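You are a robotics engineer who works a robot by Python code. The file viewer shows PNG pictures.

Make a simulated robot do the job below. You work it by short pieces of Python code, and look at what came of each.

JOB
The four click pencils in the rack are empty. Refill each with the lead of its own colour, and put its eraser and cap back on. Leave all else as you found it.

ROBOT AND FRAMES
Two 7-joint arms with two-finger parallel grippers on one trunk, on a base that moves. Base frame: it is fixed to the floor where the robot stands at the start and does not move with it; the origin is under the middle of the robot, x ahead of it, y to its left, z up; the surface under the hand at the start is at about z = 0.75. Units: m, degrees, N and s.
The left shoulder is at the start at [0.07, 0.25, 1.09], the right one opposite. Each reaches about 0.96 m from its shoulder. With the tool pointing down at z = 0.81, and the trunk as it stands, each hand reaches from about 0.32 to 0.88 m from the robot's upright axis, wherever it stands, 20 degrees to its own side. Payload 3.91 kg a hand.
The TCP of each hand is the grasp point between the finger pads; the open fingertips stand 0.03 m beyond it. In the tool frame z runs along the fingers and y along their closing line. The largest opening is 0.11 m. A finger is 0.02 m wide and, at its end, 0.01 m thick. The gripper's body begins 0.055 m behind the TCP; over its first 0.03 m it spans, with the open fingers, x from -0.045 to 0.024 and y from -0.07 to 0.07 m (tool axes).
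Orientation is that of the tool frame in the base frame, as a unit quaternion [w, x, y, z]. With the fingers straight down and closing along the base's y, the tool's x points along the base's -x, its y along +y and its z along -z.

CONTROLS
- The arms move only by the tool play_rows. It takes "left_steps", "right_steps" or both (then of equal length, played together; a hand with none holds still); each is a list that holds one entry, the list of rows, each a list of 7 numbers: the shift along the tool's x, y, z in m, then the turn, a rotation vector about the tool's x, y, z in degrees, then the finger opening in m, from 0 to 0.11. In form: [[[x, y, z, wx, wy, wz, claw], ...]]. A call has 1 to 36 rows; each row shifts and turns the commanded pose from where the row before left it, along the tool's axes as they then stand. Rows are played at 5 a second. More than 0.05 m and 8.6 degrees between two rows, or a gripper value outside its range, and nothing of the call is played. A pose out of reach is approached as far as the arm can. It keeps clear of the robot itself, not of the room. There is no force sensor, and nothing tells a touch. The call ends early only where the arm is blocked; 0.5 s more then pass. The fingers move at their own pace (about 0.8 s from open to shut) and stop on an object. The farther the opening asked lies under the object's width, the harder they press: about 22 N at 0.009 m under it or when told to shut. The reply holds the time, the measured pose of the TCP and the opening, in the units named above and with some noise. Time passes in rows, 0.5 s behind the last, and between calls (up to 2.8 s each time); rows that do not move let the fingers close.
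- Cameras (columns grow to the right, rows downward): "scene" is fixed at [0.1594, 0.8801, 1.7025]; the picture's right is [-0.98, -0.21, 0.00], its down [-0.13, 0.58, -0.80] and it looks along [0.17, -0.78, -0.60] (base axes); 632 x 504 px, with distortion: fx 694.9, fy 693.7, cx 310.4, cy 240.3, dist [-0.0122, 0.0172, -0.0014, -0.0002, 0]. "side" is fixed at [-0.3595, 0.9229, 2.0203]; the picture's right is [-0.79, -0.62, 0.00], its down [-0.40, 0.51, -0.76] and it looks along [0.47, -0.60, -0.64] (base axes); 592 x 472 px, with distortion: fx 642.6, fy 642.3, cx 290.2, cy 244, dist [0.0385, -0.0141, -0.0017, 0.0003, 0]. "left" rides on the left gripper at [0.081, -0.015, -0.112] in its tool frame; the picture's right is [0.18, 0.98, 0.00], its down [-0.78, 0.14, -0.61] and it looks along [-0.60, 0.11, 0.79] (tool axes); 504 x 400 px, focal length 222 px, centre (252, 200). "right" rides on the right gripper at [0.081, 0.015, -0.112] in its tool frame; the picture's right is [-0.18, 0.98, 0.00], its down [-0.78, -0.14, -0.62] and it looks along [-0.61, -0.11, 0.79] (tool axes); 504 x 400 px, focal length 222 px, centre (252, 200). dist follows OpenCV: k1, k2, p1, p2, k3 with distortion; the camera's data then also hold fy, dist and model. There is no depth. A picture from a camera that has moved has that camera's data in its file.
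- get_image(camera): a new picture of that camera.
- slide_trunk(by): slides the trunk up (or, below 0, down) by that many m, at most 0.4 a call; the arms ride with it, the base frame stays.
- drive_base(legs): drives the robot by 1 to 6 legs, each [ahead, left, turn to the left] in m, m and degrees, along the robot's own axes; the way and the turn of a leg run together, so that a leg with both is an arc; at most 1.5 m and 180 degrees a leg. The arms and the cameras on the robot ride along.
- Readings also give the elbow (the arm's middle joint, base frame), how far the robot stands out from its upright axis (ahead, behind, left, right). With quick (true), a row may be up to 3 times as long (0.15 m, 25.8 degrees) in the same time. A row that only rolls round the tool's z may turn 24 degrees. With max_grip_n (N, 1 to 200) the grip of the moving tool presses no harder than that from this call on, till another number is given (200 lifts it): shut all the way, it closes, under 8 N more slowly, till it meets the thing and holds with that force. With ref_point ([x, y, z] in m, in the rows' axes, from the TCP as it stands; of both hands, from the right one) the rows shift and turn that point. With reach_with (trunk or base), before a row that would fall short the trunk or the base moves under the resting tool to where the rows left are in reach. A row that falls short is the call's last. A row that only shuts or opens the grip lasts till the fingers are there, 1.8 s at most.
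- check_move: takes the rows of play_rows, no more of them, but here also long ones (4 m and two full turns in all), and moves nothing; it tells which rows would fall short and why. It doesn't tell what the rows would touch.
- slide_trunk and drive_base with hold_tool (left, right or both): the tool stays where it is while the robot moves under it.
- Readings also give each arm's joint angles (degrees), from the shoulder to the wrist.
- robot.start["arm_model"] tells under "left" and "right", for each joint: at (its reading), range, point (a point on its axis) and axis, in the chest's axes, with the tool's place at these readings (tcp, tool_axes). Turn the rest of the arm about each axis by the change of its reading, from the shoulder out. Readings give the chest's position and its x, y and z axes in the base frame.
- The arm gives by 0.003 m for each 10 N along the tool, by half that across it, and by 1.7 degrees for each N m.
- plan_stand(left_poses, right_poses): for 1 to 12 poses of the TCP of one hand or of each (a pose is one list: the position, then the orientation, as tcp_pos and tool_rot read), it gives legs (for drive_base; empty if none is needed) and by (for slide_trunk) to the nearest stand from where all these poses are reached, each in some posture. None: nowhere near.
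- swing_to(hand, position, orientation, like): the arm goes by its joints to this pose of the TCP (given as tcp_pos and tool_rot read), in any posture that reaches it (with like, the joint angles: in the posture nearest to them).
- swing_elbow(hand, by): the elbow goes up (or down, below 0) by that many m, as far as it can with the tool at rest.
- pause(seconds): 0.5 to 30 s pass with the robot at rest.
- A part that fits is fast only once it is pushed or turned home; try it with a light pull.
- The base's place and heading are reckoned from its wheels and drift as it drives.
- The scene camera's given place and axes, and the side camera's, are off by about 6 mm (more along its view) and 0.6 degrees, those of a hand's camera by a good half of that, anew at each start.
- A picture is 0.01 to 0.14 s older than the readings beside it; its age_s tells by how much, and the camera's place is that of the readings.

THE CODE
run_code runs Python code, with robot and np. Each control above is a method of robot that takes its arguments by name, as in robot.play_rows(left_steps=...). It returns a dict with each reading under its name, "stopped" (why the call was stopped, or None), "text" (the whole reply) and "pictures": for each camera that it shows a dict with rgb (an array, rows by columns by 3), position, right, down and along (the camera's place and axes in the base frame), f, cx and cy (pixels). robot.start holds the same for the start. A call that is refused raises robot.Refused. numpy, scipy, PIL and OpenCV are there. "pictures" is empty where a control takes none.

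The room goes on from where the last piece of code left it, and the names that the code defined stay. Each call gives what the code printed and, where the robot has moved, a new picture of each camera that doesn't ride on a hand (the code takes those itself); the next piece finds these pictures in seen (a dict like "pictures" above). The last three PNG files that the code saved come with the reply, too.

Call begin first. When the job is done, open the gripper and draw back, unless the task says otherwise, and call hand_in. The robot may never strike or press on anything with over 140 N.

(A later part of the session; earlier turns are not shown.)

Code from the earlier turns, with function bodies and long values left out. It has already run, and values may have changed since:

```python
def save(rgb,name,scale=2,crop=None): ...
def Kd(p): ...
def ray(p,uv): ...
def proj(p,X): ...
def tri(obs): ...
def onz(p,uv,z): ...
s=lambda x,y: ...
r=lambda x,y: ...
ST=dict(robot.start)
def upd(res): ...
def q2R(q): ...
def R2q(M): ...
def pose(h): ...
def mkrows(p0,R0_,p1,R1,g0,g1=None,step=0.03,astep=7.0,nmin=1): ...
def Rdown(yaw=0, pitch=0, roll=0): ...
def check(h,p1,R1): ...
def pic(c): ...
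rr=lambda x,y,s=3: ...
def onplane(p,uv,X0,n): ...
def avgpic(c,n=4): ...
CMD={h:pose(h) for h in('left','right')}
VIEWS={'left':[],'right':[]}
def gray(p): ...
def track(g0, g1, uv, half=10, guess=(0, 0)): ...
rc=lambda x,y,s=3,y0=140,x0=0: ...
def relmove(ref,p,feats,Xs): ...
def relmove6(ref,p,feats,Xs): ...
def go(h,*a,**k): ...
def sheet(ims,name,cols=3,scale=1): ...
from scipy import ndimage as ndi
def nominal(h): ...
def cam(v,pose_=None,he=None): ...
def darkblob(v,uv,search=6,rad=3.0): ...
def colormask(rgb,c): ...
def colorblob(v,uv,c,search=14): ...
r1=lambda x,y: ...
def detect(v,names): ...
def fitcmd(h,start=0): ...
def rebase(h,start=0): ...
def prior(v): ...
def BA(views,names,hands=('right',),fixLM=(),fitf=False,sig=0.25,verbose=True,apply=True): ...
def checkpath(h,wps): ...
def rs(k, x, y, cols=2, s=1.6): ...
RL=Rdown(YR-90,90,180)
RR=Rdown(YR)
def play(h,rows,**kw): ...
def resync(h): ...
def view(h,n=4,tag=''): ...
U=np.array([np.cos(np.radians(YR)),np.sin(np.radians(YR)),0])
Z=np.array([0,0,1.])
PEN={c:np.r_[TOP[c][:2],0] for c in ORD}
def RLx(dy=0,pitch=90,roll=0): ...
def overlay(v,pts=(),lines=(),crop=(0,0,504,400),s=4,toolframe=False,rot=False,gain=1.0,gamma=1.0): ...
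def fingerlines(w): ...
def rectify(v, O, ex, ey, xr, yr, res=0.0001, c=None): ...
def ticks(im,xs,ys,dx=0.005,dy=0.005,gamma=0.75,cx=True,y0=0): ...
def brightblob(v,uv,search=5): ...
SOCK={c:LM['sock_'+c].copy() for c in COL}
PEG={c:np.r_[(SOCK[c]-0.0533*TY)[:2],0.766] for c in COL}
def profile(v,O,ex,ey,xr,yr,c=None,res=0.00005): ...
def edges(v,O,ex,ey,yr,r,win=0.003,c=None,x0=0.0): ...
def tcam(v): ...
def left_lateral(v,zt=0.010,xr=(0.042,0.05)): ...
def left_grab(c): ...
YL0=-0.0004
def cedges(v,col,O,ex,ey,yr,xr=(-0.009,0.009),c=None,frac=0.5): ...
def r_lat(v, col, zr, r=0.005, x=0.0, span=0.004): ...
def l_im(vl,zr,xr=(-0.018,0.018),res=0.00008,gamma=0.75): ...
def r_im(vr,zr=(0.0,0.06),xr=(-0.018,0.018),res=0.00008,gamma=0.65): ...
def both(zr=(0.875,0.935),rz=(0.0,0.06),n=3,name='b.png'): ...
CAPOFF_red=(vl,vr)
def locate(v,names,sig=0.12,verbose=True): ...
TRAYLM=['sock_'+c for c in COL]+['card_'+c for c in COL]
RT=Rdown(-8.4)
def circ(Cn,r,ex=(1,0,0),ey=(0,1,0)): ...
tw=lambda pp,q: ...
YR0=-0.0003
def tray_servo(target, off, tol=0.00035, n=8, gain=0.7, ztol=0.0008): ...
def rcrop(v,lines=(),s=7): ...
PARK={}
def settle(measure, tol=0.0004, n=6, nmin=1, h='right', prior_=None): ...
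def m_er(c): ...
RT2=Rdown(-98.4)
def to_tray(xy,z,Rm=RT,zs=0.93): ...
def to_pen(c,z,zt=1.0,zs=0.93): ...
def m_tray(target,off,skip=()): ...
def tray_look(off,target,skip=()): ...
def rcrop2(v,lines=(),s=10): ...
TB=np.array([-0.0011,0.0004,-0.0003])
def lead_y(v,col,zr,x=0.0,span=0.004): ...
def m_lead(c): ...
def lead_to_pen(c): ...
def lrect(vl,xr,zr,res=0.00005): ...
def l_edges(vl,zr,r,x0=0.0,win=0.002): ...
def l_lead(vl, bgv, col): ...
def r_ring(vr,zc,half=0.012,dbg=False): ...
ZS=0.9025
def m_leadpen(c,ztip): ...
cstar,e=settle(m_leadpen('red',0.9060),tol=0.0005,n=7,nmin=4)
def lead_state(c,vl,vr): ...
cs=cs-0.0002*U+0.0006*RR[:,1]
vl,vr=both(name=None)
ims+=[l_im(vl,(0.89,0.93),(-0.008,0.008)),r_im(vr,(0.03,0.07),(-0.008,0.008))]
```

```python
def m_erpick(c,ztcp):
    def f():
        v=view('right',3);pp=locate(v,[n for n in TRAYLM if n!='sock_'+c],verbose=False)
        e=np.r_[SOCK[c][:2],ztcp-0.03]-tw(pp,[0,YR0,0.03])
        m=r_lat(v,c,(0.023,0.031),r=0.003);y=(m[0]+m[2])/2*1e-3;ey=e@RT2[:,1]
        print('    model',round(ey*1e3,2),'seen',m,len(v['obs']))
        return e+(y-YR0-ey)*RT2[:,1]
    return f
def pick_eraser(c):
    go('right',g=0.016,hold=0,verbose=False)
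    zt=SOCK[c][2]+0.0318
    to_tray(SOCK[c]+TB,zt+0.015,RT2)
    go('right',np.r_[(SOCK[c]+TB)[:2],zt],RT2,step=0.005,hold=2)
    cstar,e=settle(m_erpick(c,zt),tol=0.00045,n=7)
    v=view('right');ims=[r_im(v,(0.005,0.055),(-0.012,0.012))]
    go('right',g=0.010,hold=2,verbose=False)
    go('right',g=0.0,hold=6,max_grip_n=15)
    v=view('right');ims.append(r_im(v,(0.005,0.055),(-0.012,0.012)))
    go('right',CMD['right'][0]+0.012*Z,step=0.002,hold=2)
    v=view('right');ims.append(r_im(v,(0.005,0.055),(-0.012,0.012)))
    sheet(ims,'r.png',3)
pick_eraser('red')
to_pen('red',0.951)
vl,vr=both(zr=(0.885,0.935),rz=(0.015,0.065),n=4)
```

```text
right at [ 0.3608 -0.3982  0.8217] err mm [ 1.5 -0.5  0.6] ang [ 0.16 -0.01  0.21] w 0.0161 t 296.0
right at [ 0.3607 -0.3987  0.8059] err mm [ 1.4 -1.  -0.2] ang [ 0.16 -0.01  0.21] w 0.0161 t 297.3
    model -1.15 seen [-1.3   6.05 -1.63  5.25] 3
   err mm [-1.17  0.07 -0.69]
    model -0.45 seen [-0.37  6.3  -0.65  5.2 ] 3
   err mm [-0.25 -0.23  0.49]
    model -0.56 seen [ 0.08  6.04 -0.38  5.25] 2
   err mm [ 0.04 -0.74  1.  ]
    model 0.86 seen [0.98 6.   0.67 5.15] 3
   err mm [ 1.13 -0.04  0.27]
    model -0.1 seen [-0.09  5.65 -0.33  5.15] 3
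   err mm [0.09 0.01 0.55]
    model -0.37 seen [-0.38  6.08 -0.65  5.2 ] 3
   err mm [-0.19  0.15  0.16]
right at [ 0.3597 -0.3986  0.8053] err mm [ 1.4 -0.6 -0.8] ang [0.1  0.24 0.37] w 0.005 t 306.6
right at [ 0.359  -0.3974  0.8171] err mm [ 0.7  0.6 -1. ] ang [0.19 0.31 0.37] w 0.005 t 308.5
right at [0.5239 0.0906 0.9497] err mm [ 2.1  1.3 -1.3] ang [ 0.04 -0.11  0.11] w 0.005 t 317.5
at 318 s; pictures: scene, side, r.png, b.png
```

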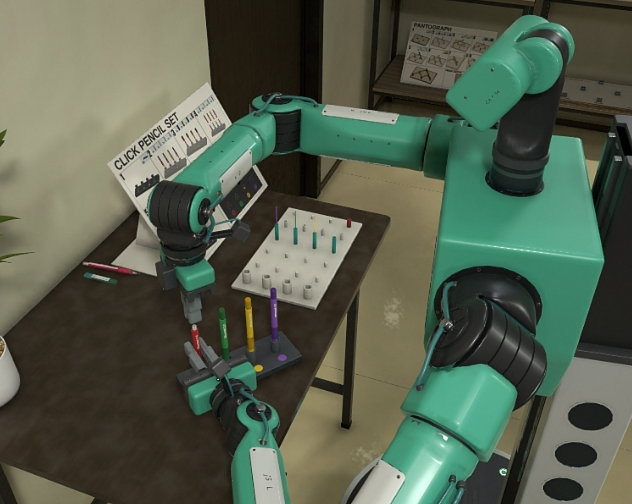

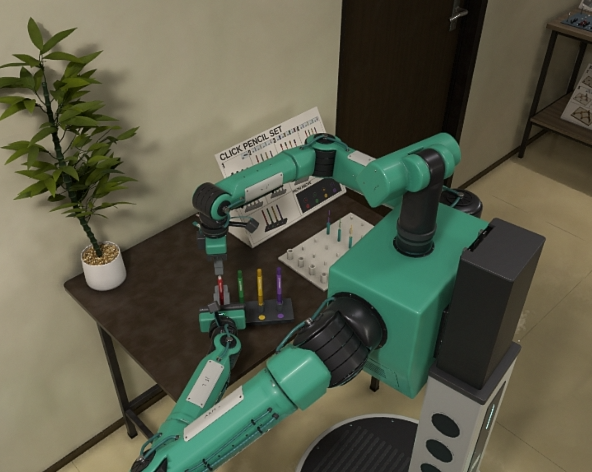

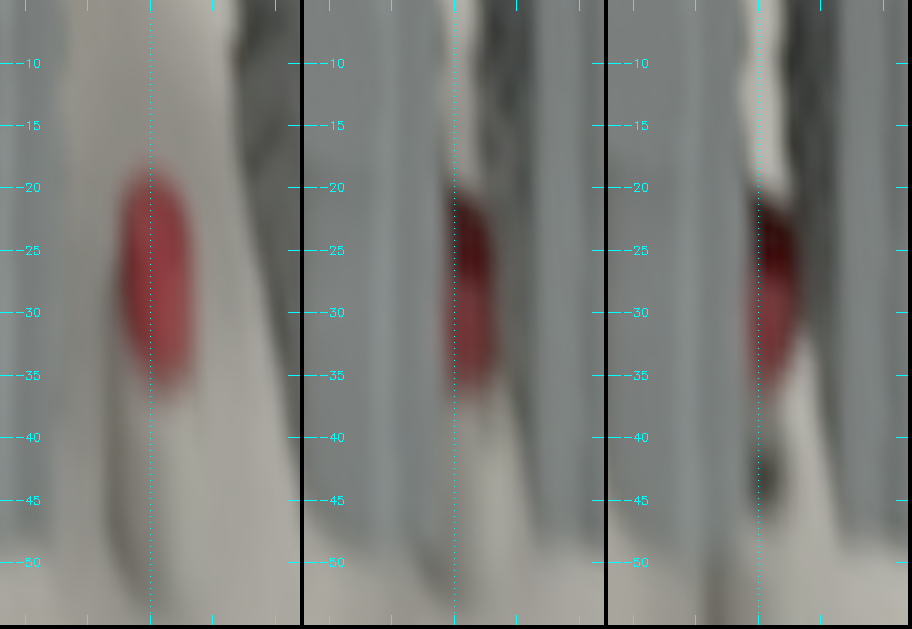

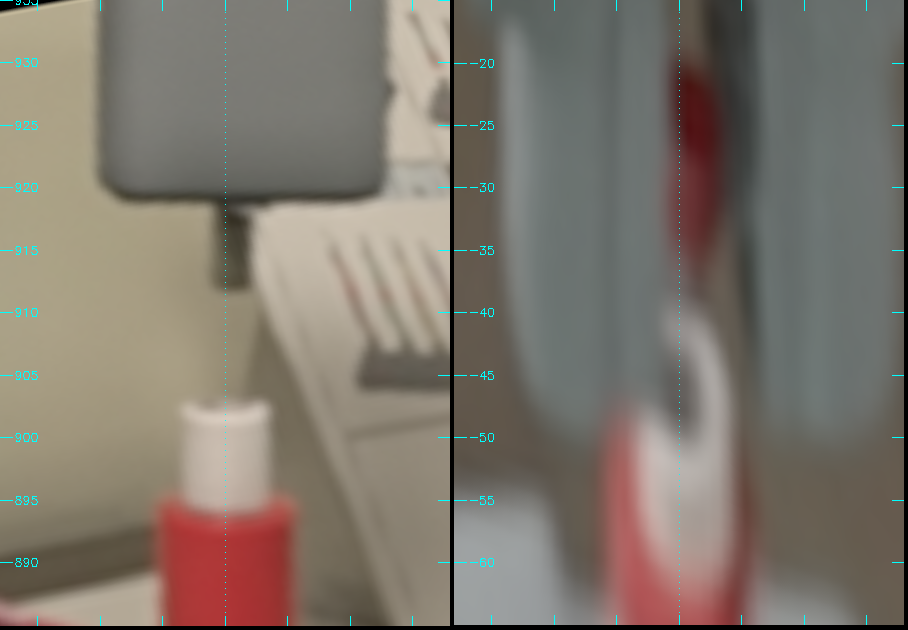

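```python
def vedge(vl,xr,zr,sign):
    # height of the strongest step in brightness (sign +1: brighter below)
    im,xs,zs=lrect(vl,xr,zr);P=im.mean((1,2));G=sign*ndi.gaussian_filter1d(P,5,order=1);i=G.argmax()
    w=np.clip(G-0.6*G[i],0,None)*(np.abs(zs-zs[i])<0.001);return (w*zs).sum()/w.sum()
def l_fingertip(vl):
    zc=CMD['right'][0][2]-0.03
    im,xs,zs=lrect(vl,(-0.0075,-0.006),(zc-0.005,zc+0.004));P=im.mean(1);G=np.linalg.norm(ndi.gaussian_filter1d(P,5,axis=0,order=1),axis=1);i=G.argmax()
    w=np.clip(G-0.6*G[i],0,None)*(np.abs(zs-zs[i])<0.001);return (w*zs).sum()/w.sum()
def l_stem(vl,zr):
    im,xs,zs=lrect(vl,(-0.005,0.005),zr);P=im.mean((0,2));G=ndi.gaussian_filter1d(P,4,order=1)
    best=None
    for wd in np.arange(52,70):
        sc=-G[:-wd]+G[wd:];i=sc.argmax()
        if best is None or sc[i]>best[0]:best=(sc[i],(xs[i]+xs[i+wd])/2,xs[i+wd]-xs[i])
    return best[1],best[2]
def r_sleeve(vr,zc):
    # the sleeve's side, below the fingers' outline
    z0=max(0.0515,zc+0.002);
    P,xs=profile(vr,(0,0,0),(0,1,0),(0,0,1),(-0.008,0.008),(z0,z0+0.003),tcam(vr));m=P.min(1)
    i=np.argmax(m*(np.abs(xs)<0.003));out=[]
    for sg in(-1,1):
        seg=m[i::sg][:110];lo=seg.min();th=lo+0.5*(m[i]-lo);j=np.argmax(seg<th);out.append(xs[i+sg*j])
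    return (out[0]+out[1])/2,out[1]-out[0]
YG=-0.00035
def m_erpen(c,stem_below):
    def f():
        vl,vr=both(name=None,n=3)
        ys,w=l_edges(vl,(0.8965,0.9005),0.0035);zf=l_fingertip(vl)
        yl,wl=l_stem(vl,(zf-stem_below+0.0007,zf-stem_below+0.0035));zt=vedge(vl,(yl-0.0007,yl+0.0007),(zf-stem_below-0.003,zf-stem_below+0.003),1)
        zc=CMD['right'][0][2]-ZS
        yr,wr=r_sleeve(vr,zc);mb=r_lat(vr,c,(zc+0.020,zc+0.028),r=0.0053)
        print('    L sleeve %.2f stem %.2f (w %.1f) tip %.4f finger %.4f cmd %.4f| R sleeve %.2f (w %.1f) barrel'%(ys*1e3,yl*1e3,wl*1e3,zt,zf,CMD['right'][0][2],yr*1e3,wr*1e3),mb)
        return (yl-ys)*U+(yr-YG)*RR[:,1]
    return f
cstar,e=settle(m_erpen('red',0.007),tol=0.0005,n=6,nmin=5)
print(cstar-PEN['red'])
vl,vr=both(zr=(0.885,0.935),rz=(0.025,0.085),n=4)
```

```text
L sleeve 0.06 stem 0.52 (w 3.2) tip 0.9117 finger 0.9187 cmd 0.9510| R sleeve 0.12 (w 6.6) barrel [-0.64 10.   -0.18 10.55]
   err mm [-0.    0.66  0.  ]
    L sleeve 0.06 stem 0.55 (w 3.2) tip 0.9121 finger 0.9192 cmd 0.9510| R sleeve 0.20 (w 6.0) barrel [-1.05  9.83 -0.65 10.5 ]
   err mm [-0.03  0.74  0.  ]
    L sleeve 0.05 stem 0.62 (w 3.1) tip 0.9128 finger 0.9199 cmd 0.9510| R sleeve 0.95 (w 3.6) barrel [-1.5  10.   -1.08 10.65]
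   err mm [-0.5   1.33  0.  ]
    L sleeve 0.04 stem 0.67 (w 3.1) tip 0.9130 finger 0.9201 cmd 0.9510| R sleeve 0.10 (w 6.7) barrel [-0.66  9.99 -0.3  10.5 ]
   err mm [0.14 0.77 0.  ]
    L sleeve 0.04 stem -0.10 (w 3.3) tip 0.9121 finger 0.9192 cmd 0.9510| R sleeve 0.57 (w 3.5) barrel [-2.18 10.15 -1.55 10.6 ]
   err mm [-0.75  0.57  0.  ]
    L sleeve 0.03 stem 0.42 (w 3.1) tip 0.9123 finger 0.9195 cmd 0.9510| R sleeve -0.85 (w 5.4) barrel [-2.39  9.98 -1.7  10.5 ]
   err mm [ 0.63 -0.08  0.  ]
[-0.0004  0.0027  0.951 ]
at 324 s; pictures: scene, side, b.png
```

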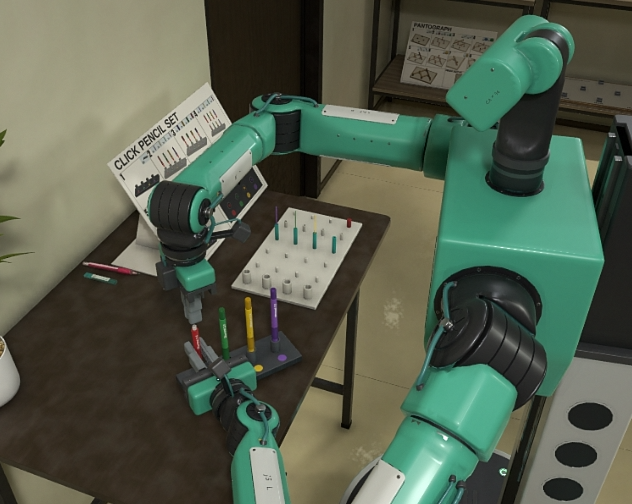

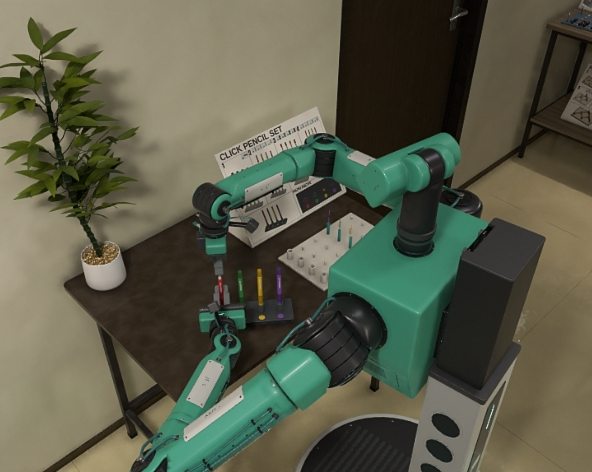

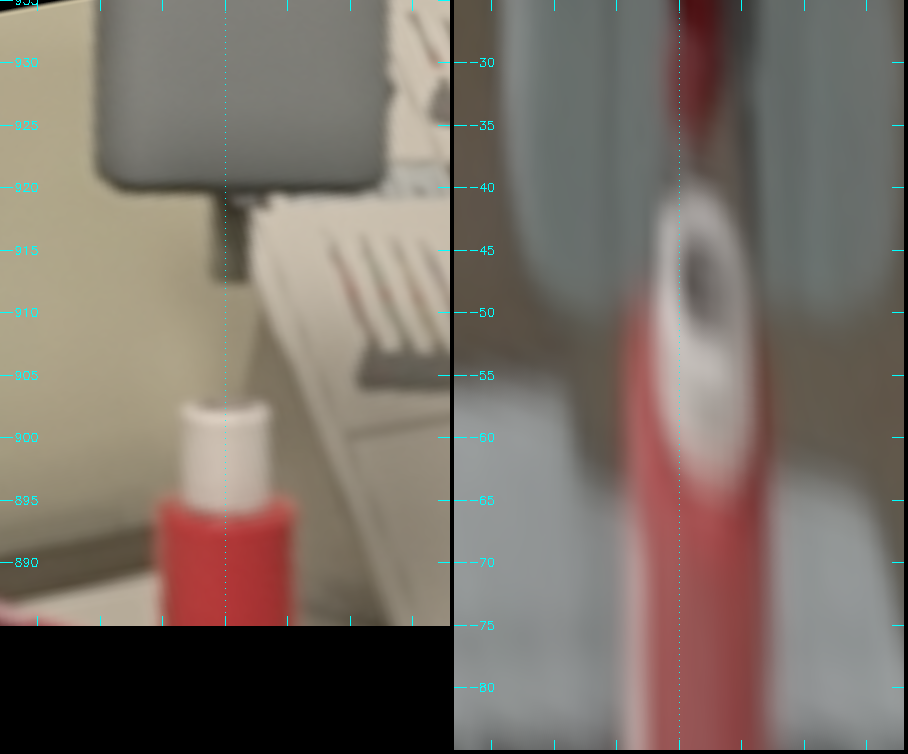

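```python
def pair(P,xs,wmin,wmax,sign=1,xlim=0.004):
    G=ndi.gaussian_filter1d(P,4,order=1)*sign;dx=xs[1]-xs[0];best=None
    for wd in range(int(wmin/dx),int(wmax/dx)+1):
        ctr=(xs[:-wd]+xs[wd:])/2;sc=(np.sqrt(np.clip(G[:-wd],0,None))+np.sqrt(np.clip(-G[wd:],0,None)))*(np.abs(ctr)<xlim);i=sc.argmax()
        if best is None or sc[i]>best[0]:best=(sc[i],ctr[i],wd*dx)
    return best[1],best[2]
def r_sleeve(vr,zc):
    z0=max(0.051,zc+0.0015)
    P,xs=profile(vr,(0,0,0),(0,1,0),(0,0,1),(-0.009,0.009),(z0,max(z0+0.002,zc+0.006)),tcam(vr))
    return pair(P.min(1),xs,0.0062,0.008)
for v in VIEWS['right'][-8:]:
    zc=v['cmd'][0][2]-ZS;print(np.round(np.array(r_sleeve(v,zc))*1e3,2),r_lat(v,'red',(zc+0.020,zc+0.028),r=0.0053),((v['cmd'][0]-PEN['red'])@RR[:,1]*1e3).round(2))
go('right',CMD['right'][0]-0.0014*RR[:,1]+0.002*Z,hold=2)
cstar,e=settle(m_erpen('red',0.007),tol=0.0005,n=7,nmin=5)
print(cstar-PEN['red'],(cstar-PEN['red'])@RR[:,1],(cstar-PEN['red'])@U)
vl,vr=both(zr=(0.885,0.935),rz=(0.025,0.085),n=4)
```

```text
[-0.43  7.45] [-0.65 10.01 -0.18 10.55] 0.8
[-0.4  7.5] [-0.64 10.   -0.18 10.55] 0.8
[-0.53  7.45] [-1.05  9.83 -0.65 10.5 ] 1.27
[-1.23  7.45] [-1.5  10.   -1.08 10.65] 1.55
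[-0.43  7.45] [-0.66  9.99 -0.3  10.5 ] 1.98
[-1.6  8. ] [-2.18 10.15 -1.55 10.6 ] 2.1
[-2.05  7.5 ] [-2.39  9.98 -1.7  10.5 ] 2.28
[-2.05  7.5 ] [-2.38 10.04 -1.7  10.5 ] 2.28
right at [0.5224 0.0915 0.9514] err mm [-0.1  1.4 -1.6] ang [ 0.04 -0.11  0.11] w 0.005 t 325.3
    L sleeve 0.03 stem 0.87 (w 3.2) tip 0.9146 finger 0.9218 cmd 0.9530| R sleeve -0.48 (w 7.5) barrel [-0.85  9.86 -0.45 10.4 ]
   err mm [0.69 0.5  0.  ]
    L sleeve 0.04 stem -0.48 (w 3.1) tip 0.9148 finger 0.9220 cmd 0.9530| R sleeve -0.55 (w 7.7) barrel [-0.91 10.08 -0.5  10.6 ]
   err mm [-0.23 -0.5  -0.  ]
    L sleeve 0.02 stem 0.10 (w 3.1) tip 0.9147 finger 0.9219 cmd 0.9530| R sleeve 0.30 (w 7.6) barrel [-0.11  9.79  0.27 10.45]
   err mm [-0.4   0.52  0.  ]
    L sleeve 0.03 stem -0.35 (w 3.2) tip 0.9148 finger 0.9220 cmd 0.9530| R sleeve -0.10 (w 8.0) barrel [-0.61 10.16 -0.05 10.7 ]
   err mm [-0.45 -0.09  0.  ]
    L sleeve 0.01 stem -0.35 (w 3.2) tip 0.9153 finger 0.9225 cmd 0.9530| R sleeve -0.53 (w 7.6) barrel [-0.8  10.07 -0.43 10.65]
   err mm [-0.14 -0.38 -0.  ]
[0.0008 0.002  0.953 ] 0.0008999999999996599 0.0019790728909167125
at 330 s; pictures: scene, side, b.png
```

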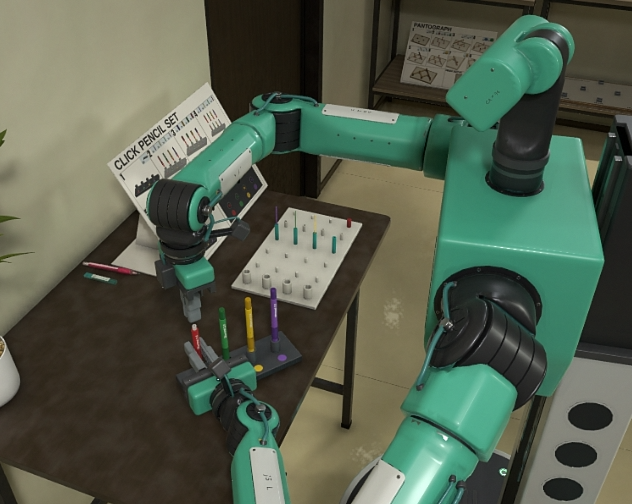

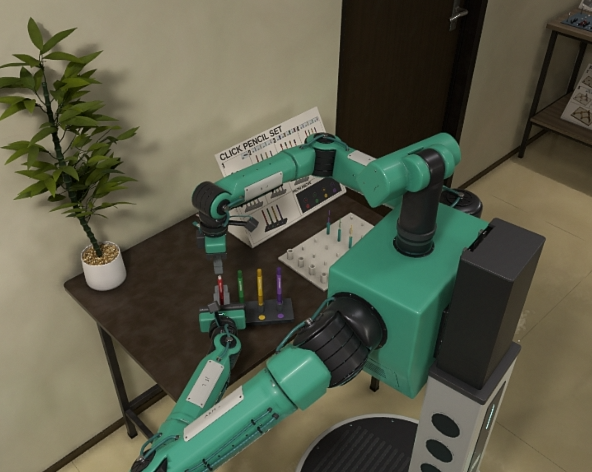

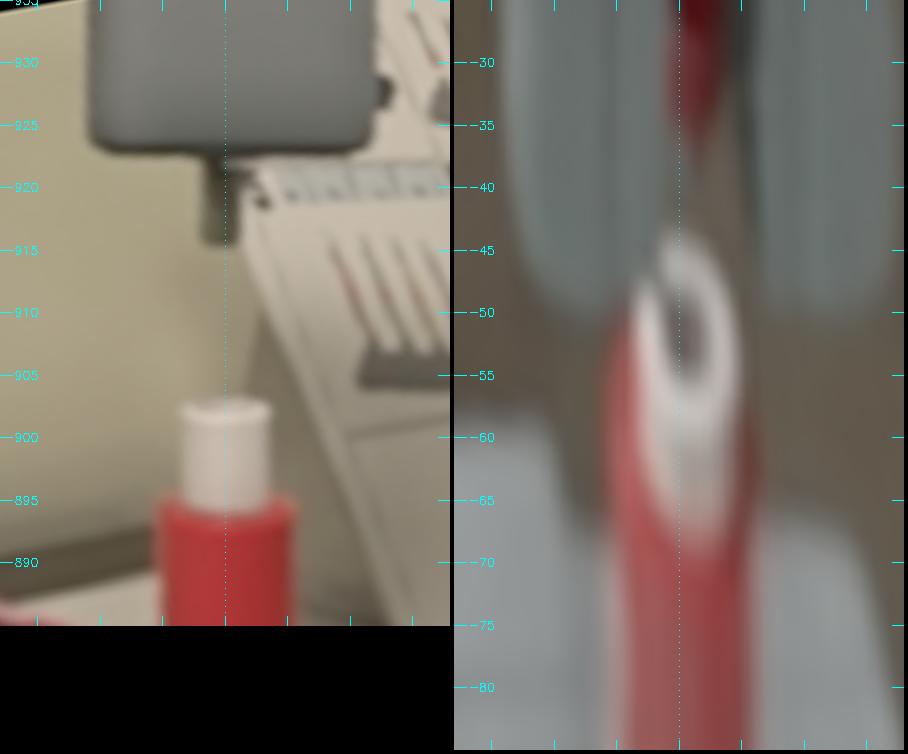

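```python
def er_state(c):
    vl,vr=both(name=None,n=3)
    ys,w=l_edges(vl,(0.8965,0.9005),0.0035);zf=l_fingertip(vl)
    yl,wl=l_stem(vl,(max(0.9035,zf-0.006),max(0.9045,zf-0.002)))
    zc=CMD['right'][0][2]-ZS;mb=r_lat(vr,c,(0.062,0.070),r=0.0053)
    lag=zf-(CMD['right'][0][2]-0.0311)
    print('  cmd %.4f finger %.4f lag %.1f dU %.2f dA %.2f w %s'%(CMD['right'][0][2],zf,lag*1e3,(yl-ys)*1e3,mb[2]-YG*1e3,ST['right_gripper_width']))
    return vl,vr,lag
ims=[]
for z in(0.9425,0.9405,0.9388,0.937):
    go('right',np.r_[cstar[:2],z],step=0.001 if z<0.942 else 0.003,hold=2,verbose=False)
    vl,vr,lag=er_state('red');ims.append(l_im(vl,(0.89,0.92),(-0.012,0.016),gamma=0.6))
    if lag>0.0015:break
sheet(ims,'b.png',4)
```

```text
cmd 0.9425 finger 0.9113 lag -0.1 dU -0.12 dA 0.32 w 0.005
  cmd 0.9405 finger 0.9093 lag -0.1 dU 0.74 dA -0.38 w 0.005
  cmd 0.9388 finger 0.9067 lag -1.0 dU 0.38 dA 0.35 w 0.005
  cmd 0.9370 finger 0.9050 lag -0.9 dU -0.02 dA -0.03 w 0.005
at 334 s; pictures: scene, side, b.png
```

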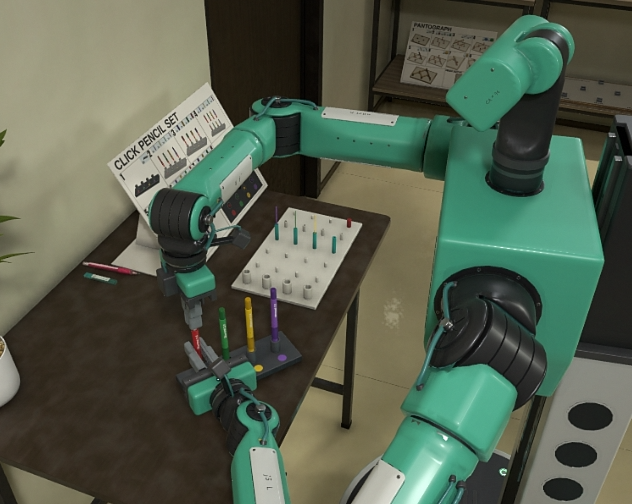

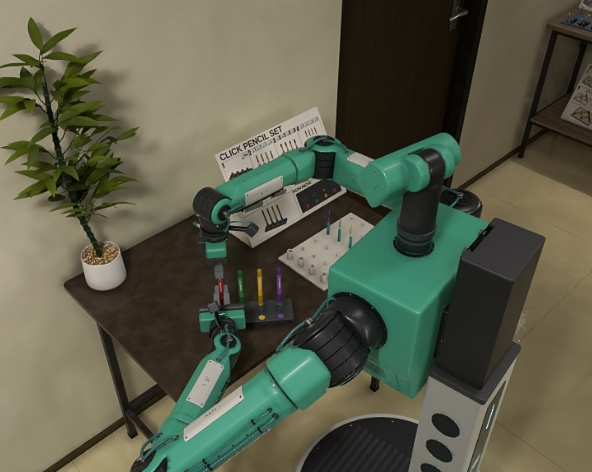

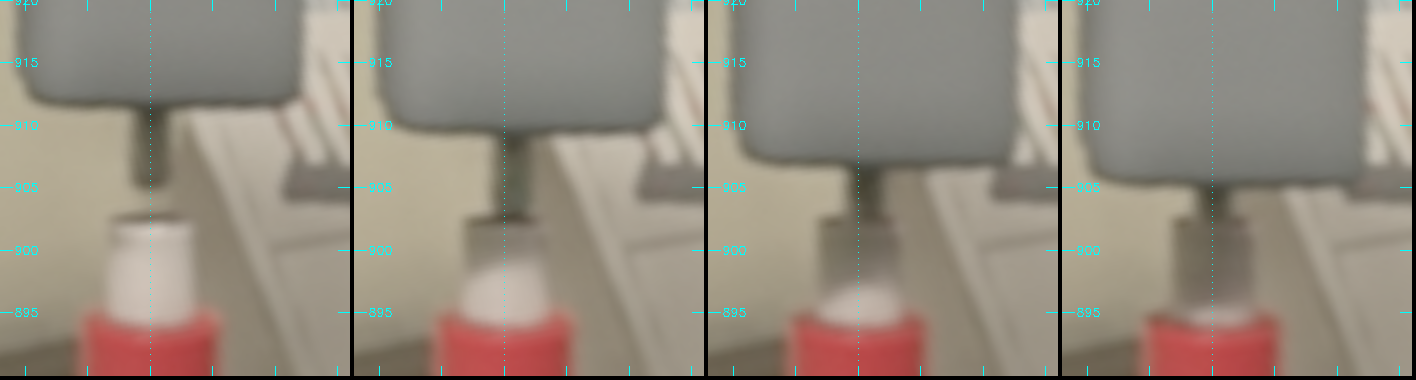

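```python
ims=[]
for z in(0.9345,0.933,0.9315):
    go('right',np.r_[cstar[:2],z],step=0.001,hold=2,verbose=False)
    vl,vr,lag=er_state('red');ims.append(l_im(vl,(0.885,0.92),(-0.010,0.012),gamma=0.6))
go('right',np.r_[cstar[:2],0.933],hold=1,verbose=False)
go('right',g=0.016,hold=3)
go('right',np.r_[cstar[:2],0.965],step=0.008,hold=2)
vl,vr=both(name=None,n=4)
ims+=[l_im(vl,(0.885,0.92),(-0.010,0.012)),l_im(CAPOFF_red[0],(0.885,0.92),(-0.010,0.012))]
def heights(vl,c,zr=(0.905,0.919),xr=(-0.0015,0.0015)):
    im,xs,zs=lrect(vl,xr,zr);G=np.linalg.norm(ndi.gaussian_filter1d(im.mean(1),5,axis=0,order=1),axis=1);i=G.argmax()
    w=np.clip(G-0.6*G[i],0,None)*(np.abs(zs-zs[i])<0.001);top=(w*zs).sum()/w.sum()
    im,xs,zs=lrect(vl,(-0.002,0.002),(0.890,0.898));G=np.linalg.norm(ndi.gaussian_filter1d(im.mean(1),5,axis=0,order=1),axis=1);i=G.argmax()
    w=np.clip(G-0.6*G[i],0,None)*(np.abs(zs-zs[i])<0.001);sh=(w*zs).sum()/w.sum()
    return round(top*1e3,2),round(sh*1e3,2),round((top-sh)*1e3,2)
print(heights(vl,'red',(0.906,0.915)),heights(CAPOFF_red[0],'red',(0.906,0.915)))
sheet(ims,'b.png',5)
```

```text
cmd 0.9345 finger 0.9023 lag -1.1 dU -2.66 dA 0.10 w 0.005
  cmd 0.9330 finger 0.9011 lag -0.8 dU -0.44 dA 0.00 w 0.005
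  cmd 0.9315 finger 0.9011 lag 0.7 dU -3.26 dA 0.05 w 0.005
right at [0.5227 0.0911 0.9326] err mm [-0.1  0.7 -0.4] ang [ 0.15 -0.06  0.11] w 0.0162 t 338.6
right at [0.5223 0.0905 0.9631] err mm [-0.5  0.1 -1.9] ang [ 0.15 -0.06  0.11] w 0.0162 t 339.9
(np.float64(910.54), np.float64(894.06), np.float64(16.48)) (np.float64(910.51), np.float64(894.11), np.float64(16.4))
at 340 s; pictures: scene, side, b.png
```

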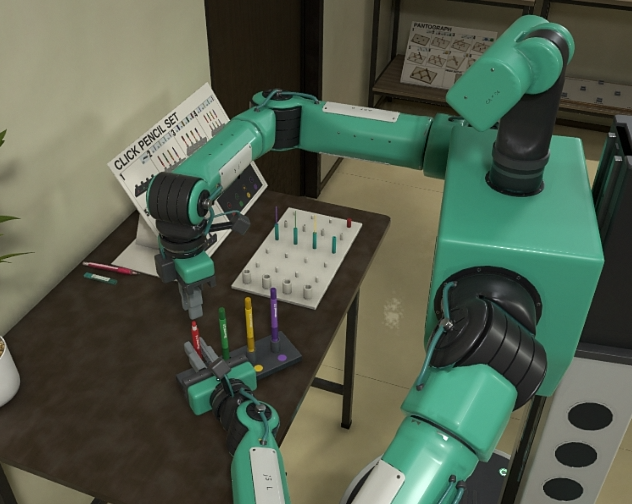

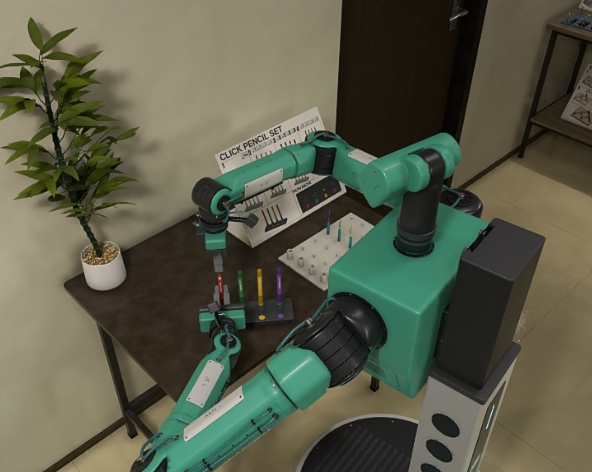

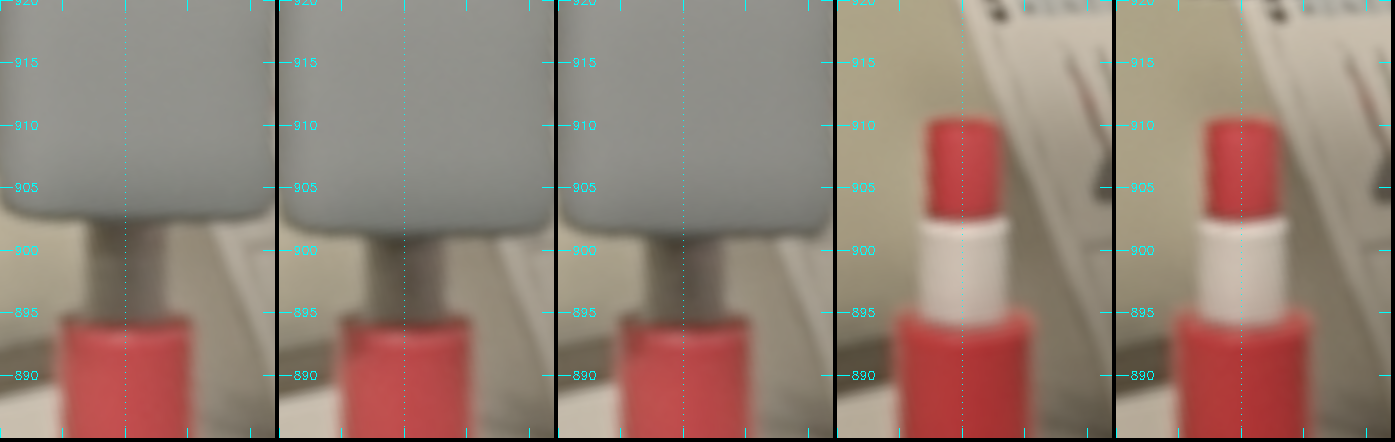

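```python
def press_top(xy,ztop,depth=0.003,ims=None):
    go('right',np.r_[xy[:2],ztop+0.0305+0.008],g=0.0,hold=4,verbose=False,max_grip_n=15)
    go('right',np.r_[xy[:2],ztop+0.0305+0.001],step=0.002,hold=1,verbose=False)
    for d in(0.001,depth):
        go('right',np.r_[xy[:2],ztop+0.0305-d],step=0.001,hold=2,verbose=False)
        vl=view('left',3);zf=l_fingertip(vl);print('  press cmd %.4f finger %.4f lag %.1f'%(CMD['right'][0][2],zf,(zf-CMD['right'][0][2]+0.0315)*1e3))
        if ims is not None:ims.append(l_im(vl,(0.885,0.92),(-0.010,0.012),gamma=0.6))
    go('right',np.r_[xy[:2],ztop+0.0305+0.02],step=0.005,hold=2,verbose=False)
ims=[]
pxy=PEN['red']+0.0009*RR[:,1]+0.0008*U
press_top(pxy,0.9102,0.003,ims)
vl=view('left');print(heights(vl,'red',(0.906,0.915)));ims.append(l_im(vl,(0.885,0.92),(-0.010,0.012)))
def light_pull(xy,ztcp,force,ims,lift=0.003,gopen=0.014):
    go('right',g=gopen,hold=1,verbose=False)
    go('right',np.r_[xy[:2],ztcp],step=0.005,hold=2,verbose=False)
    go('right',g=0.0,hold=14,max_grip_n=force)
    vl=view('left',3);ims.append(l_im(vl,(0.885,0.92),(-0.010,0.012),gamma=0.6))
    go('right',np.r_[xy[:2],ztcp+lift],step=0.001,hold=2)
    vl=view('left',3);ims.append(l_im(vl,(0.885,0.92),(-0.010,0.012),gamma=0.6))
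light_pull(pxy,0.9355,1,ims)
sheet(ims,'b.png',5)
```

```text
press cmd 0.9397 finger 0.9099 lag 1.7
  press cmd 0.9377 finger 0.9098 lag 3.6
(np.float64(910.56), np.float64(894.1), np.float64(16.47))
right at [0.5244 0.092  0.9333] err mm [ 2.4  2.4 -2.2] ang [-0.21 -0.09  0.11] w 0.0058 t 351.9
right at [0.5224 0.0898 0.9365] err mm [ 0.4  0.2 -2. ] ang [-0.28 -0.24  0.11] w 0.0058 t 353.2
at 353 s; pictures: scene, side, b.png
```

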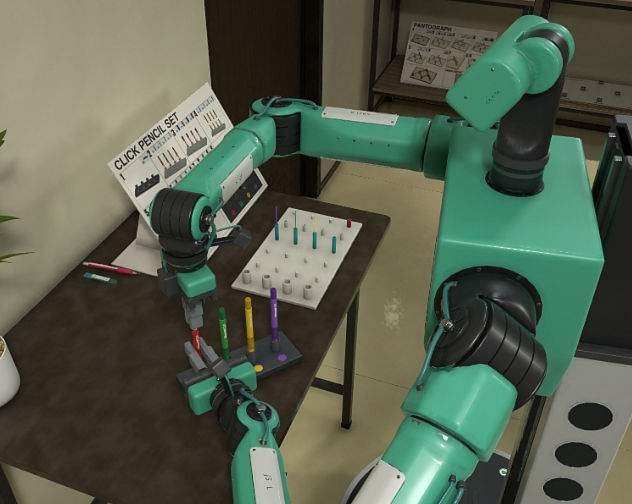

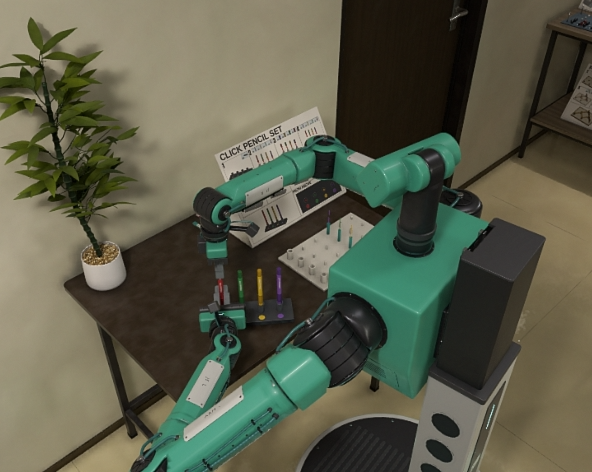

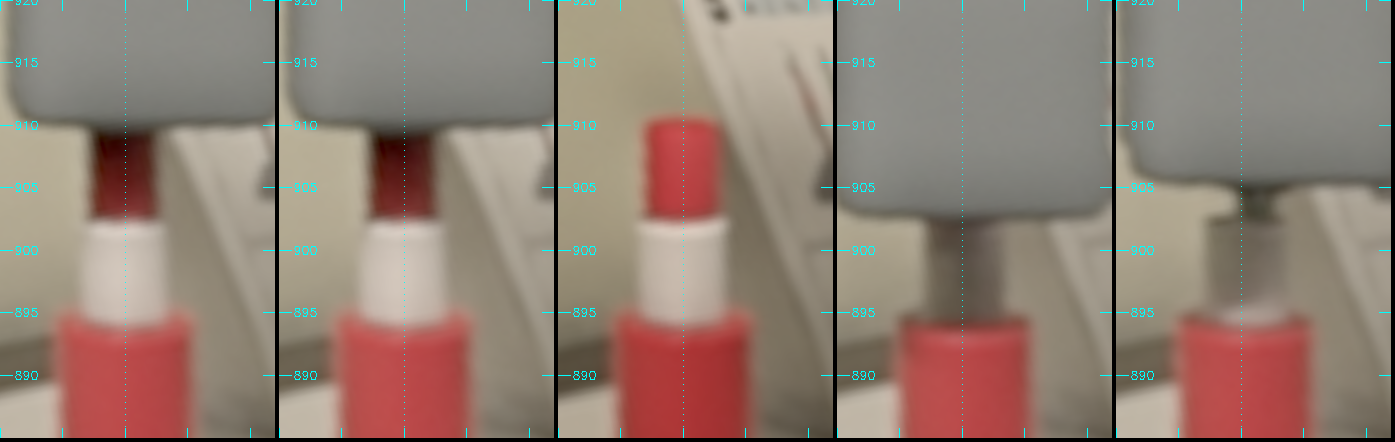

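```python
ims=[]
go('right',g=0.0,hold=3,max_grip_n=10)
go('right',np.r_[pxy[:2]+0.0005*U[:2],0.9345],step=0.001,hold=2)
vl=view('left',3);ims.append(l_im(vl,(0.885,0.92),(-0.010,0.012),gamma=0.6))
go('right',g=0.016,hold=3)
go('right',np.r_[pxy[:2],0.955],step=0.008,hold=1)
press_top(pxy,0.9102,0.003,ims)
vl=view('left');print(heights(vl,'red',(0.906,0.915)));ims.append(l_im(vl,(0.885,0.92),(-0.010,0.012)))
go('left',g=0.02,hold=4)
vl=view('left');print(heights(vl,'red',(0.906,0.915)),left_lateral(vl));ims.append(l_im(vl,(0.885,0.92),(-0.010,0.012)))
sheet(ims,'b.png',5)
```

```text
right at [0.5227 0.0896 0.9366] err mm [ 0.7 -0.  -1.9] ang [-0.21 -0.09  0.11] w 0.0051 t 354.1
right at [0.523  0.0905 0.9346] err mm [0.7 0.5 0.1] ang [-0.21 -0.09  0.11] w 0.0051 t 355.6
right at [0.5235 0.091  0.9326] err mm [ 1.2  1.  -1.9] ang [-0.21 -0.09  0.11] w 0.0161 t 356.9
right at [0.5225 0.0904 0.9533] err mm [ 0.5  0.8 -1.7] ang [-0.21 -0.09  0.11] w 0.0161 t 358.0
  press cmd 0.9397 finger 0.9100 lag 1.8
  press cmd 0.9377 finger 0.9099 lag 3.7
(np.float64(910.57), np.float64(894.07), np.float64(16.49))
left at [0.5166 0.0963 0.8421] err mm [ 0.4 -0.4  0.1] ang [-0.22  0.09  0.19] w 0.0198 t 365.5
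(np.float64(910.43), np.float64(894.07), np.float64(16.35)) (np.float64(0.001131470275397403), np.float64(0.010440442298667328))
at 366 s; pictures: scene, side, b.png
```

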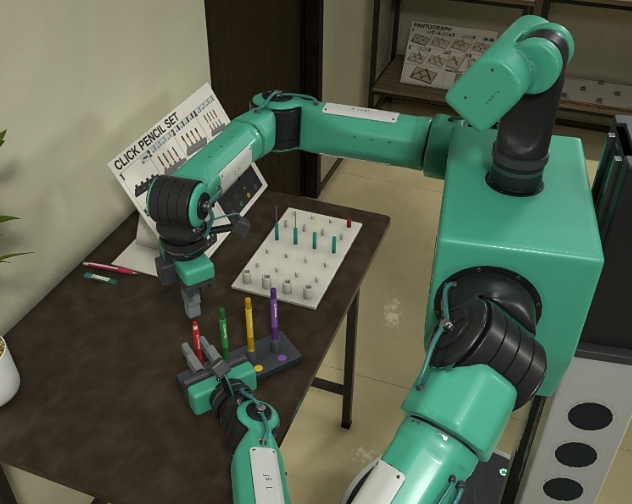

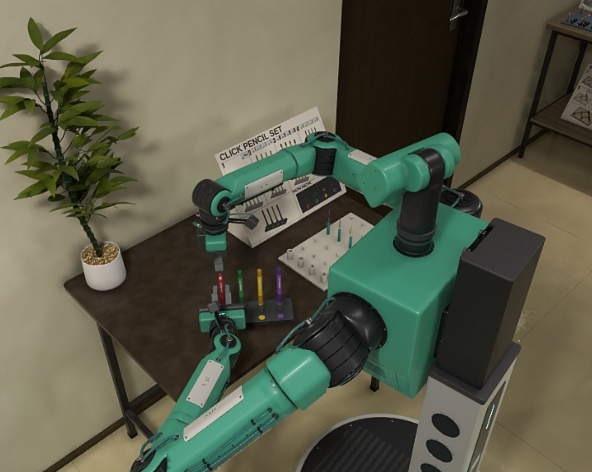

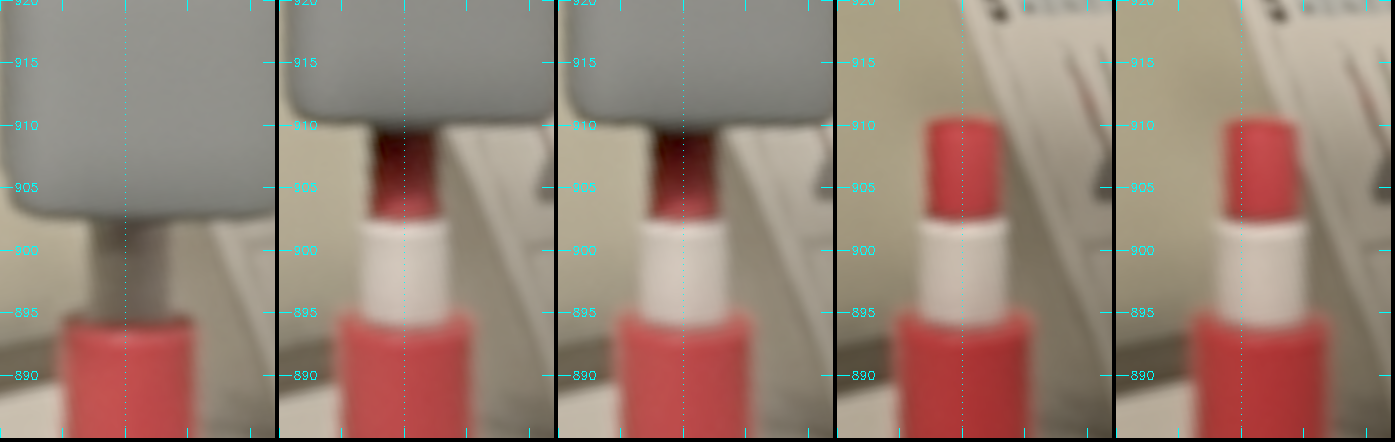

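```python
ims=[]
go('right',g=0.016,hold=1,verbose=False)
go('right',PEN['red']+0.0005*RR[:,1]-0.0003*U+0.9365*Z,step=0.006,hold=2)
cst,e=settle(m_er('red'),tol=0.0004)
go('right',g=0.0,hold=12,max_grip_n=2)
def shoulder(vl,x0=0.0):
    im,xs,zs=lrect(vl,(x0-0.002,x0+0.002),(0.889,0.8995));G=np.linalg.norm(ndi.gaussian_filter1d(im.mean(1),5,axis=0,order=1),axis=1);i=G.argmax()
    w=np.clip(G-0.6*G[i],0,None)*(np.abs(zs-zs[i])<0.001);return (w*zs).sum()/w.sum()
p=CMD['right'][0].copy()
for dz in(0,0.0012,0.0025):
    if dz:go('right',p+dz*Z,step=0.0006,hold=2,verbose=False)
    vl=view('left',3);ims.append(l_im(vl,(0.875,0.92),(-0.010,0.012),gamma=0.6));print(dz,l_fingertip(vl),shoulder(vl,0.001))
sheet(ims,'b.png',5)
```

```text
right at [0.5213 0.0892 0.9349] err mm [-0.2  0.6 -1.6] ang [ 0.04 -0.11  0.11] w 0.0161 t 368.1
    [-0.78  5.64 -0.58  5.85]
   err mm [ 0.27 -0.27 -0.  ]
right at [0.5229 0.0893 0.9342] err mm [ 1.4  0.7 -2.3] ang [-0.09  0.21  0.11] w 0.006 t 371.5
0 0.9030302630258106 0.893586856539871
0.0012 0.9049936359481777 0.895184867938879
0.0025 0.9061367886831261 0.8963734138184692
at 374 s; pictures: scene, side, b.png
```

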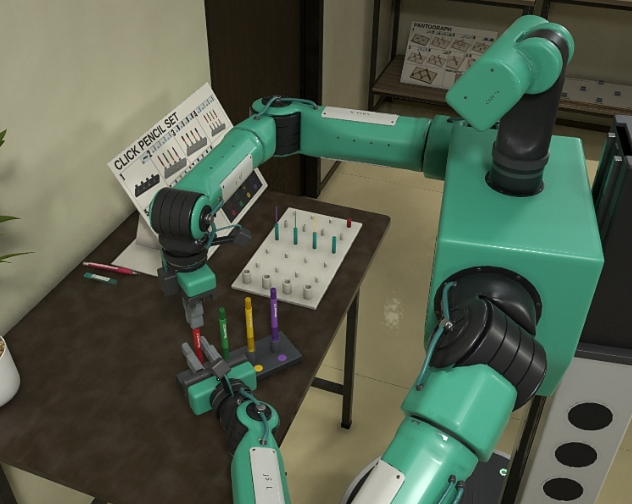

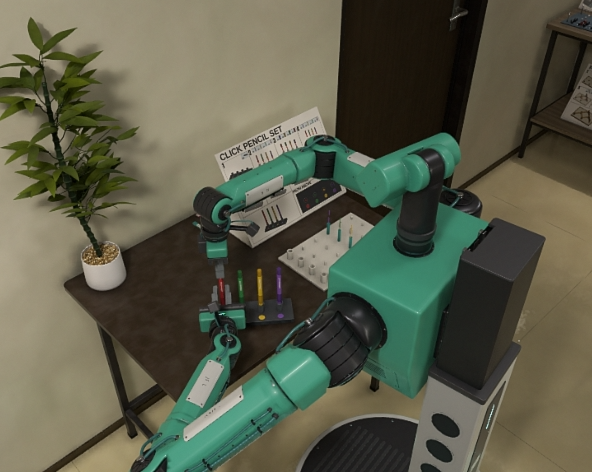

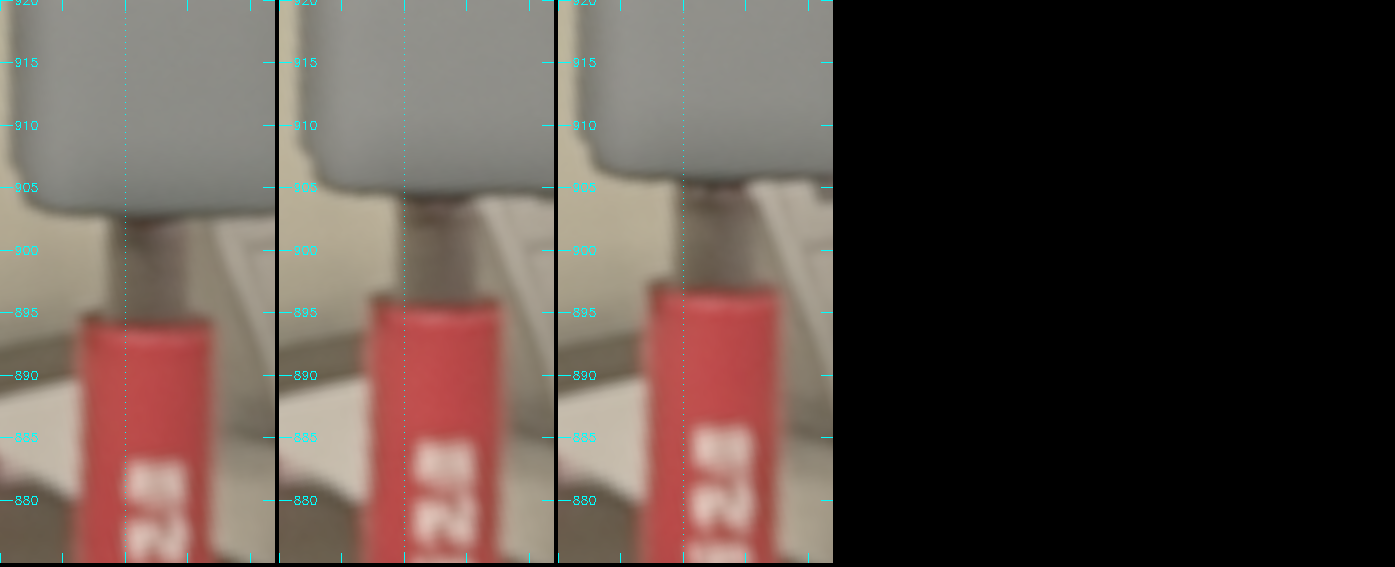

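```python
go('right',p-0.0006*Z,step=0.0008,hold=2)
go('right',g=0.018,hold=3)
go('right',p+0.025*Z,step=0.008,hold=2)
def left_center_close(c):
    p=CMD['left'][0].copy()
    def f():
        v=view('left',3);y,w=left_lateral(v);print('   barrel y %.2f w %.2f'%(y*1e3,w*1e3));return (y-YL0)*RL[:,1]
    settle(f,tol=0.00035,n=7,h='left')
    go('left',g=0.0,hold=8,max_grip_n=15)
    v=view('left',4);print(left_lateral(v));return v
vl=left_center_close('red');print(heights(vl,'red',(0.906,0.915)))
def m_cappick(c,ztcp):
    def f():
        v=view('right',3);pp=locate(v,TRAYLM,verbose=False)
        e=np.r_[PEG[c][:2],ztcp-0.03]-tw(pp,[0,YR0,0.03])
        m=r_lat(v,c,(0.020,0.034),r=0.005,span=0.003);y=(m[0]+m[2])/2*1e-3;ey=e@RT[:,1]
        print('    model',round(ey*1e3,2),'seen',m,len(v['obs']))
        return e+(y-YR0-ey)*RT[:,1]
    return f
def pick_cap(c):
    go('right',g=0.022,hold=0,verbose=False)
    zt=0.7985
    to_tray(PARK['cap_'+c],zt+0.025,RT)
    go('right',np.r_[PARK['cap_'+c][:2],zt],RT,step=0.005,hold=2)
    cstar,e=settle(m_cappick(c,zt),tol=0.0005,n=7)
    v=view('right');ims=[r_im(v,(0.005,0.06),(-0.014,0.014))]
    go('right',g=0.0,hold=8,max_grip_n=15)
    v=view('right');ims.append(r_im(v,(0.005,0.06),(-0.014,0.014)))
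    go('right',CMD['right'][0]+0.015*Z,step=0.002,hold=2)
    v=view('right');ims.append(r_im(v,(0.005,0.06),(-0.014,0.014)))
    sheet(ims,'r.png',3)
pick_cap('red')
to_pen('red',0.962)
vl,vr=both(zr=(0.885,0.935),rz=(0.025,0.085),n=4)
```

```text
right at [0.5224 0.0895 0.934 ] err mm [ 0.9  0.9 -1.9] ang [-0.09  0.21  0.11] w 0.006 t 374.8
right at [0.5227 0.0892 0.9335] err mm [ 1.2  0.6 -2.4] ang [-0.21 -0.09  0.01] w 0.0178 t 376.0
right at [0.5228 0.089  0.9605] err mm [ 1.3  0.4 -1. ] ang [-0.06 -0.15  0.01] w 0.0178 t 377.3
   barrel y 0.77 w 10.37
   err mm [-0.84 -0.82  0.  ]
   barrel y 0.75 w 10.39
   err mm [-0.82 -0.8   0.  ]
   barrel y -0.85 w 10.29
   err mm [ 0.32  0.31 -0.  ]
left at [0.5155 0.0967 0.842 ] err mm [0.5 1.2 0. ] ang [-0.28 -0.24  0.26] w 0.0105 t 381.8
(np.float64(0.00018470828045880983), np.float64(0.01030479692273455))
(np.float64(911.48), np.float64(895.13), np.float64(16.36))
right at [ 0.3537 -0.4524  0.8204] err mm [ 1.8 -0.3 -3.1] ang [0.   0.   0.02] w 0.0218 t 390.3
right at [ 0.3533 -0.4507  0.7953] err mm [ 1.4  1.4 -3.2] ang [0.   0.   0.02] w 0.0218 t 392.0
    model 0.7 seen [-0.66 10.06 -0.75  9.  ] 2
   err mm [-1.16 -0.24  1.48]
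    model 0.9 seen [-0.39  9.78 -0.5   8.9 ] 2
   err mm [-0.56 -0.06 -0.55]
    model 1.13 seen [-0.07  9.76  0.02  8.85] 2
   err mm [0.26 0.24 0.02]
right at [ 0.3515 -0.4519  0.7964] err mm [ 1.   0.5 -3.3] ang [ 0.21 -0.25  0.02] w 0.0103 t 396.9
right at [ 0.3518 -0.4529  0.8118] err mm [ 1.3 -0.5 -2.9] ang [ 0.25  0.21 -0.09] w 0.0103 t 399.4
right at [0.5251 0.0899 0.9577] err mm [ 3.3  0.6 -4.3] ang [ 0.15 -0.06  0.11] w 0.0103 t 408.4
at 408 s; pictures: scene, side, r.png, b.png
```

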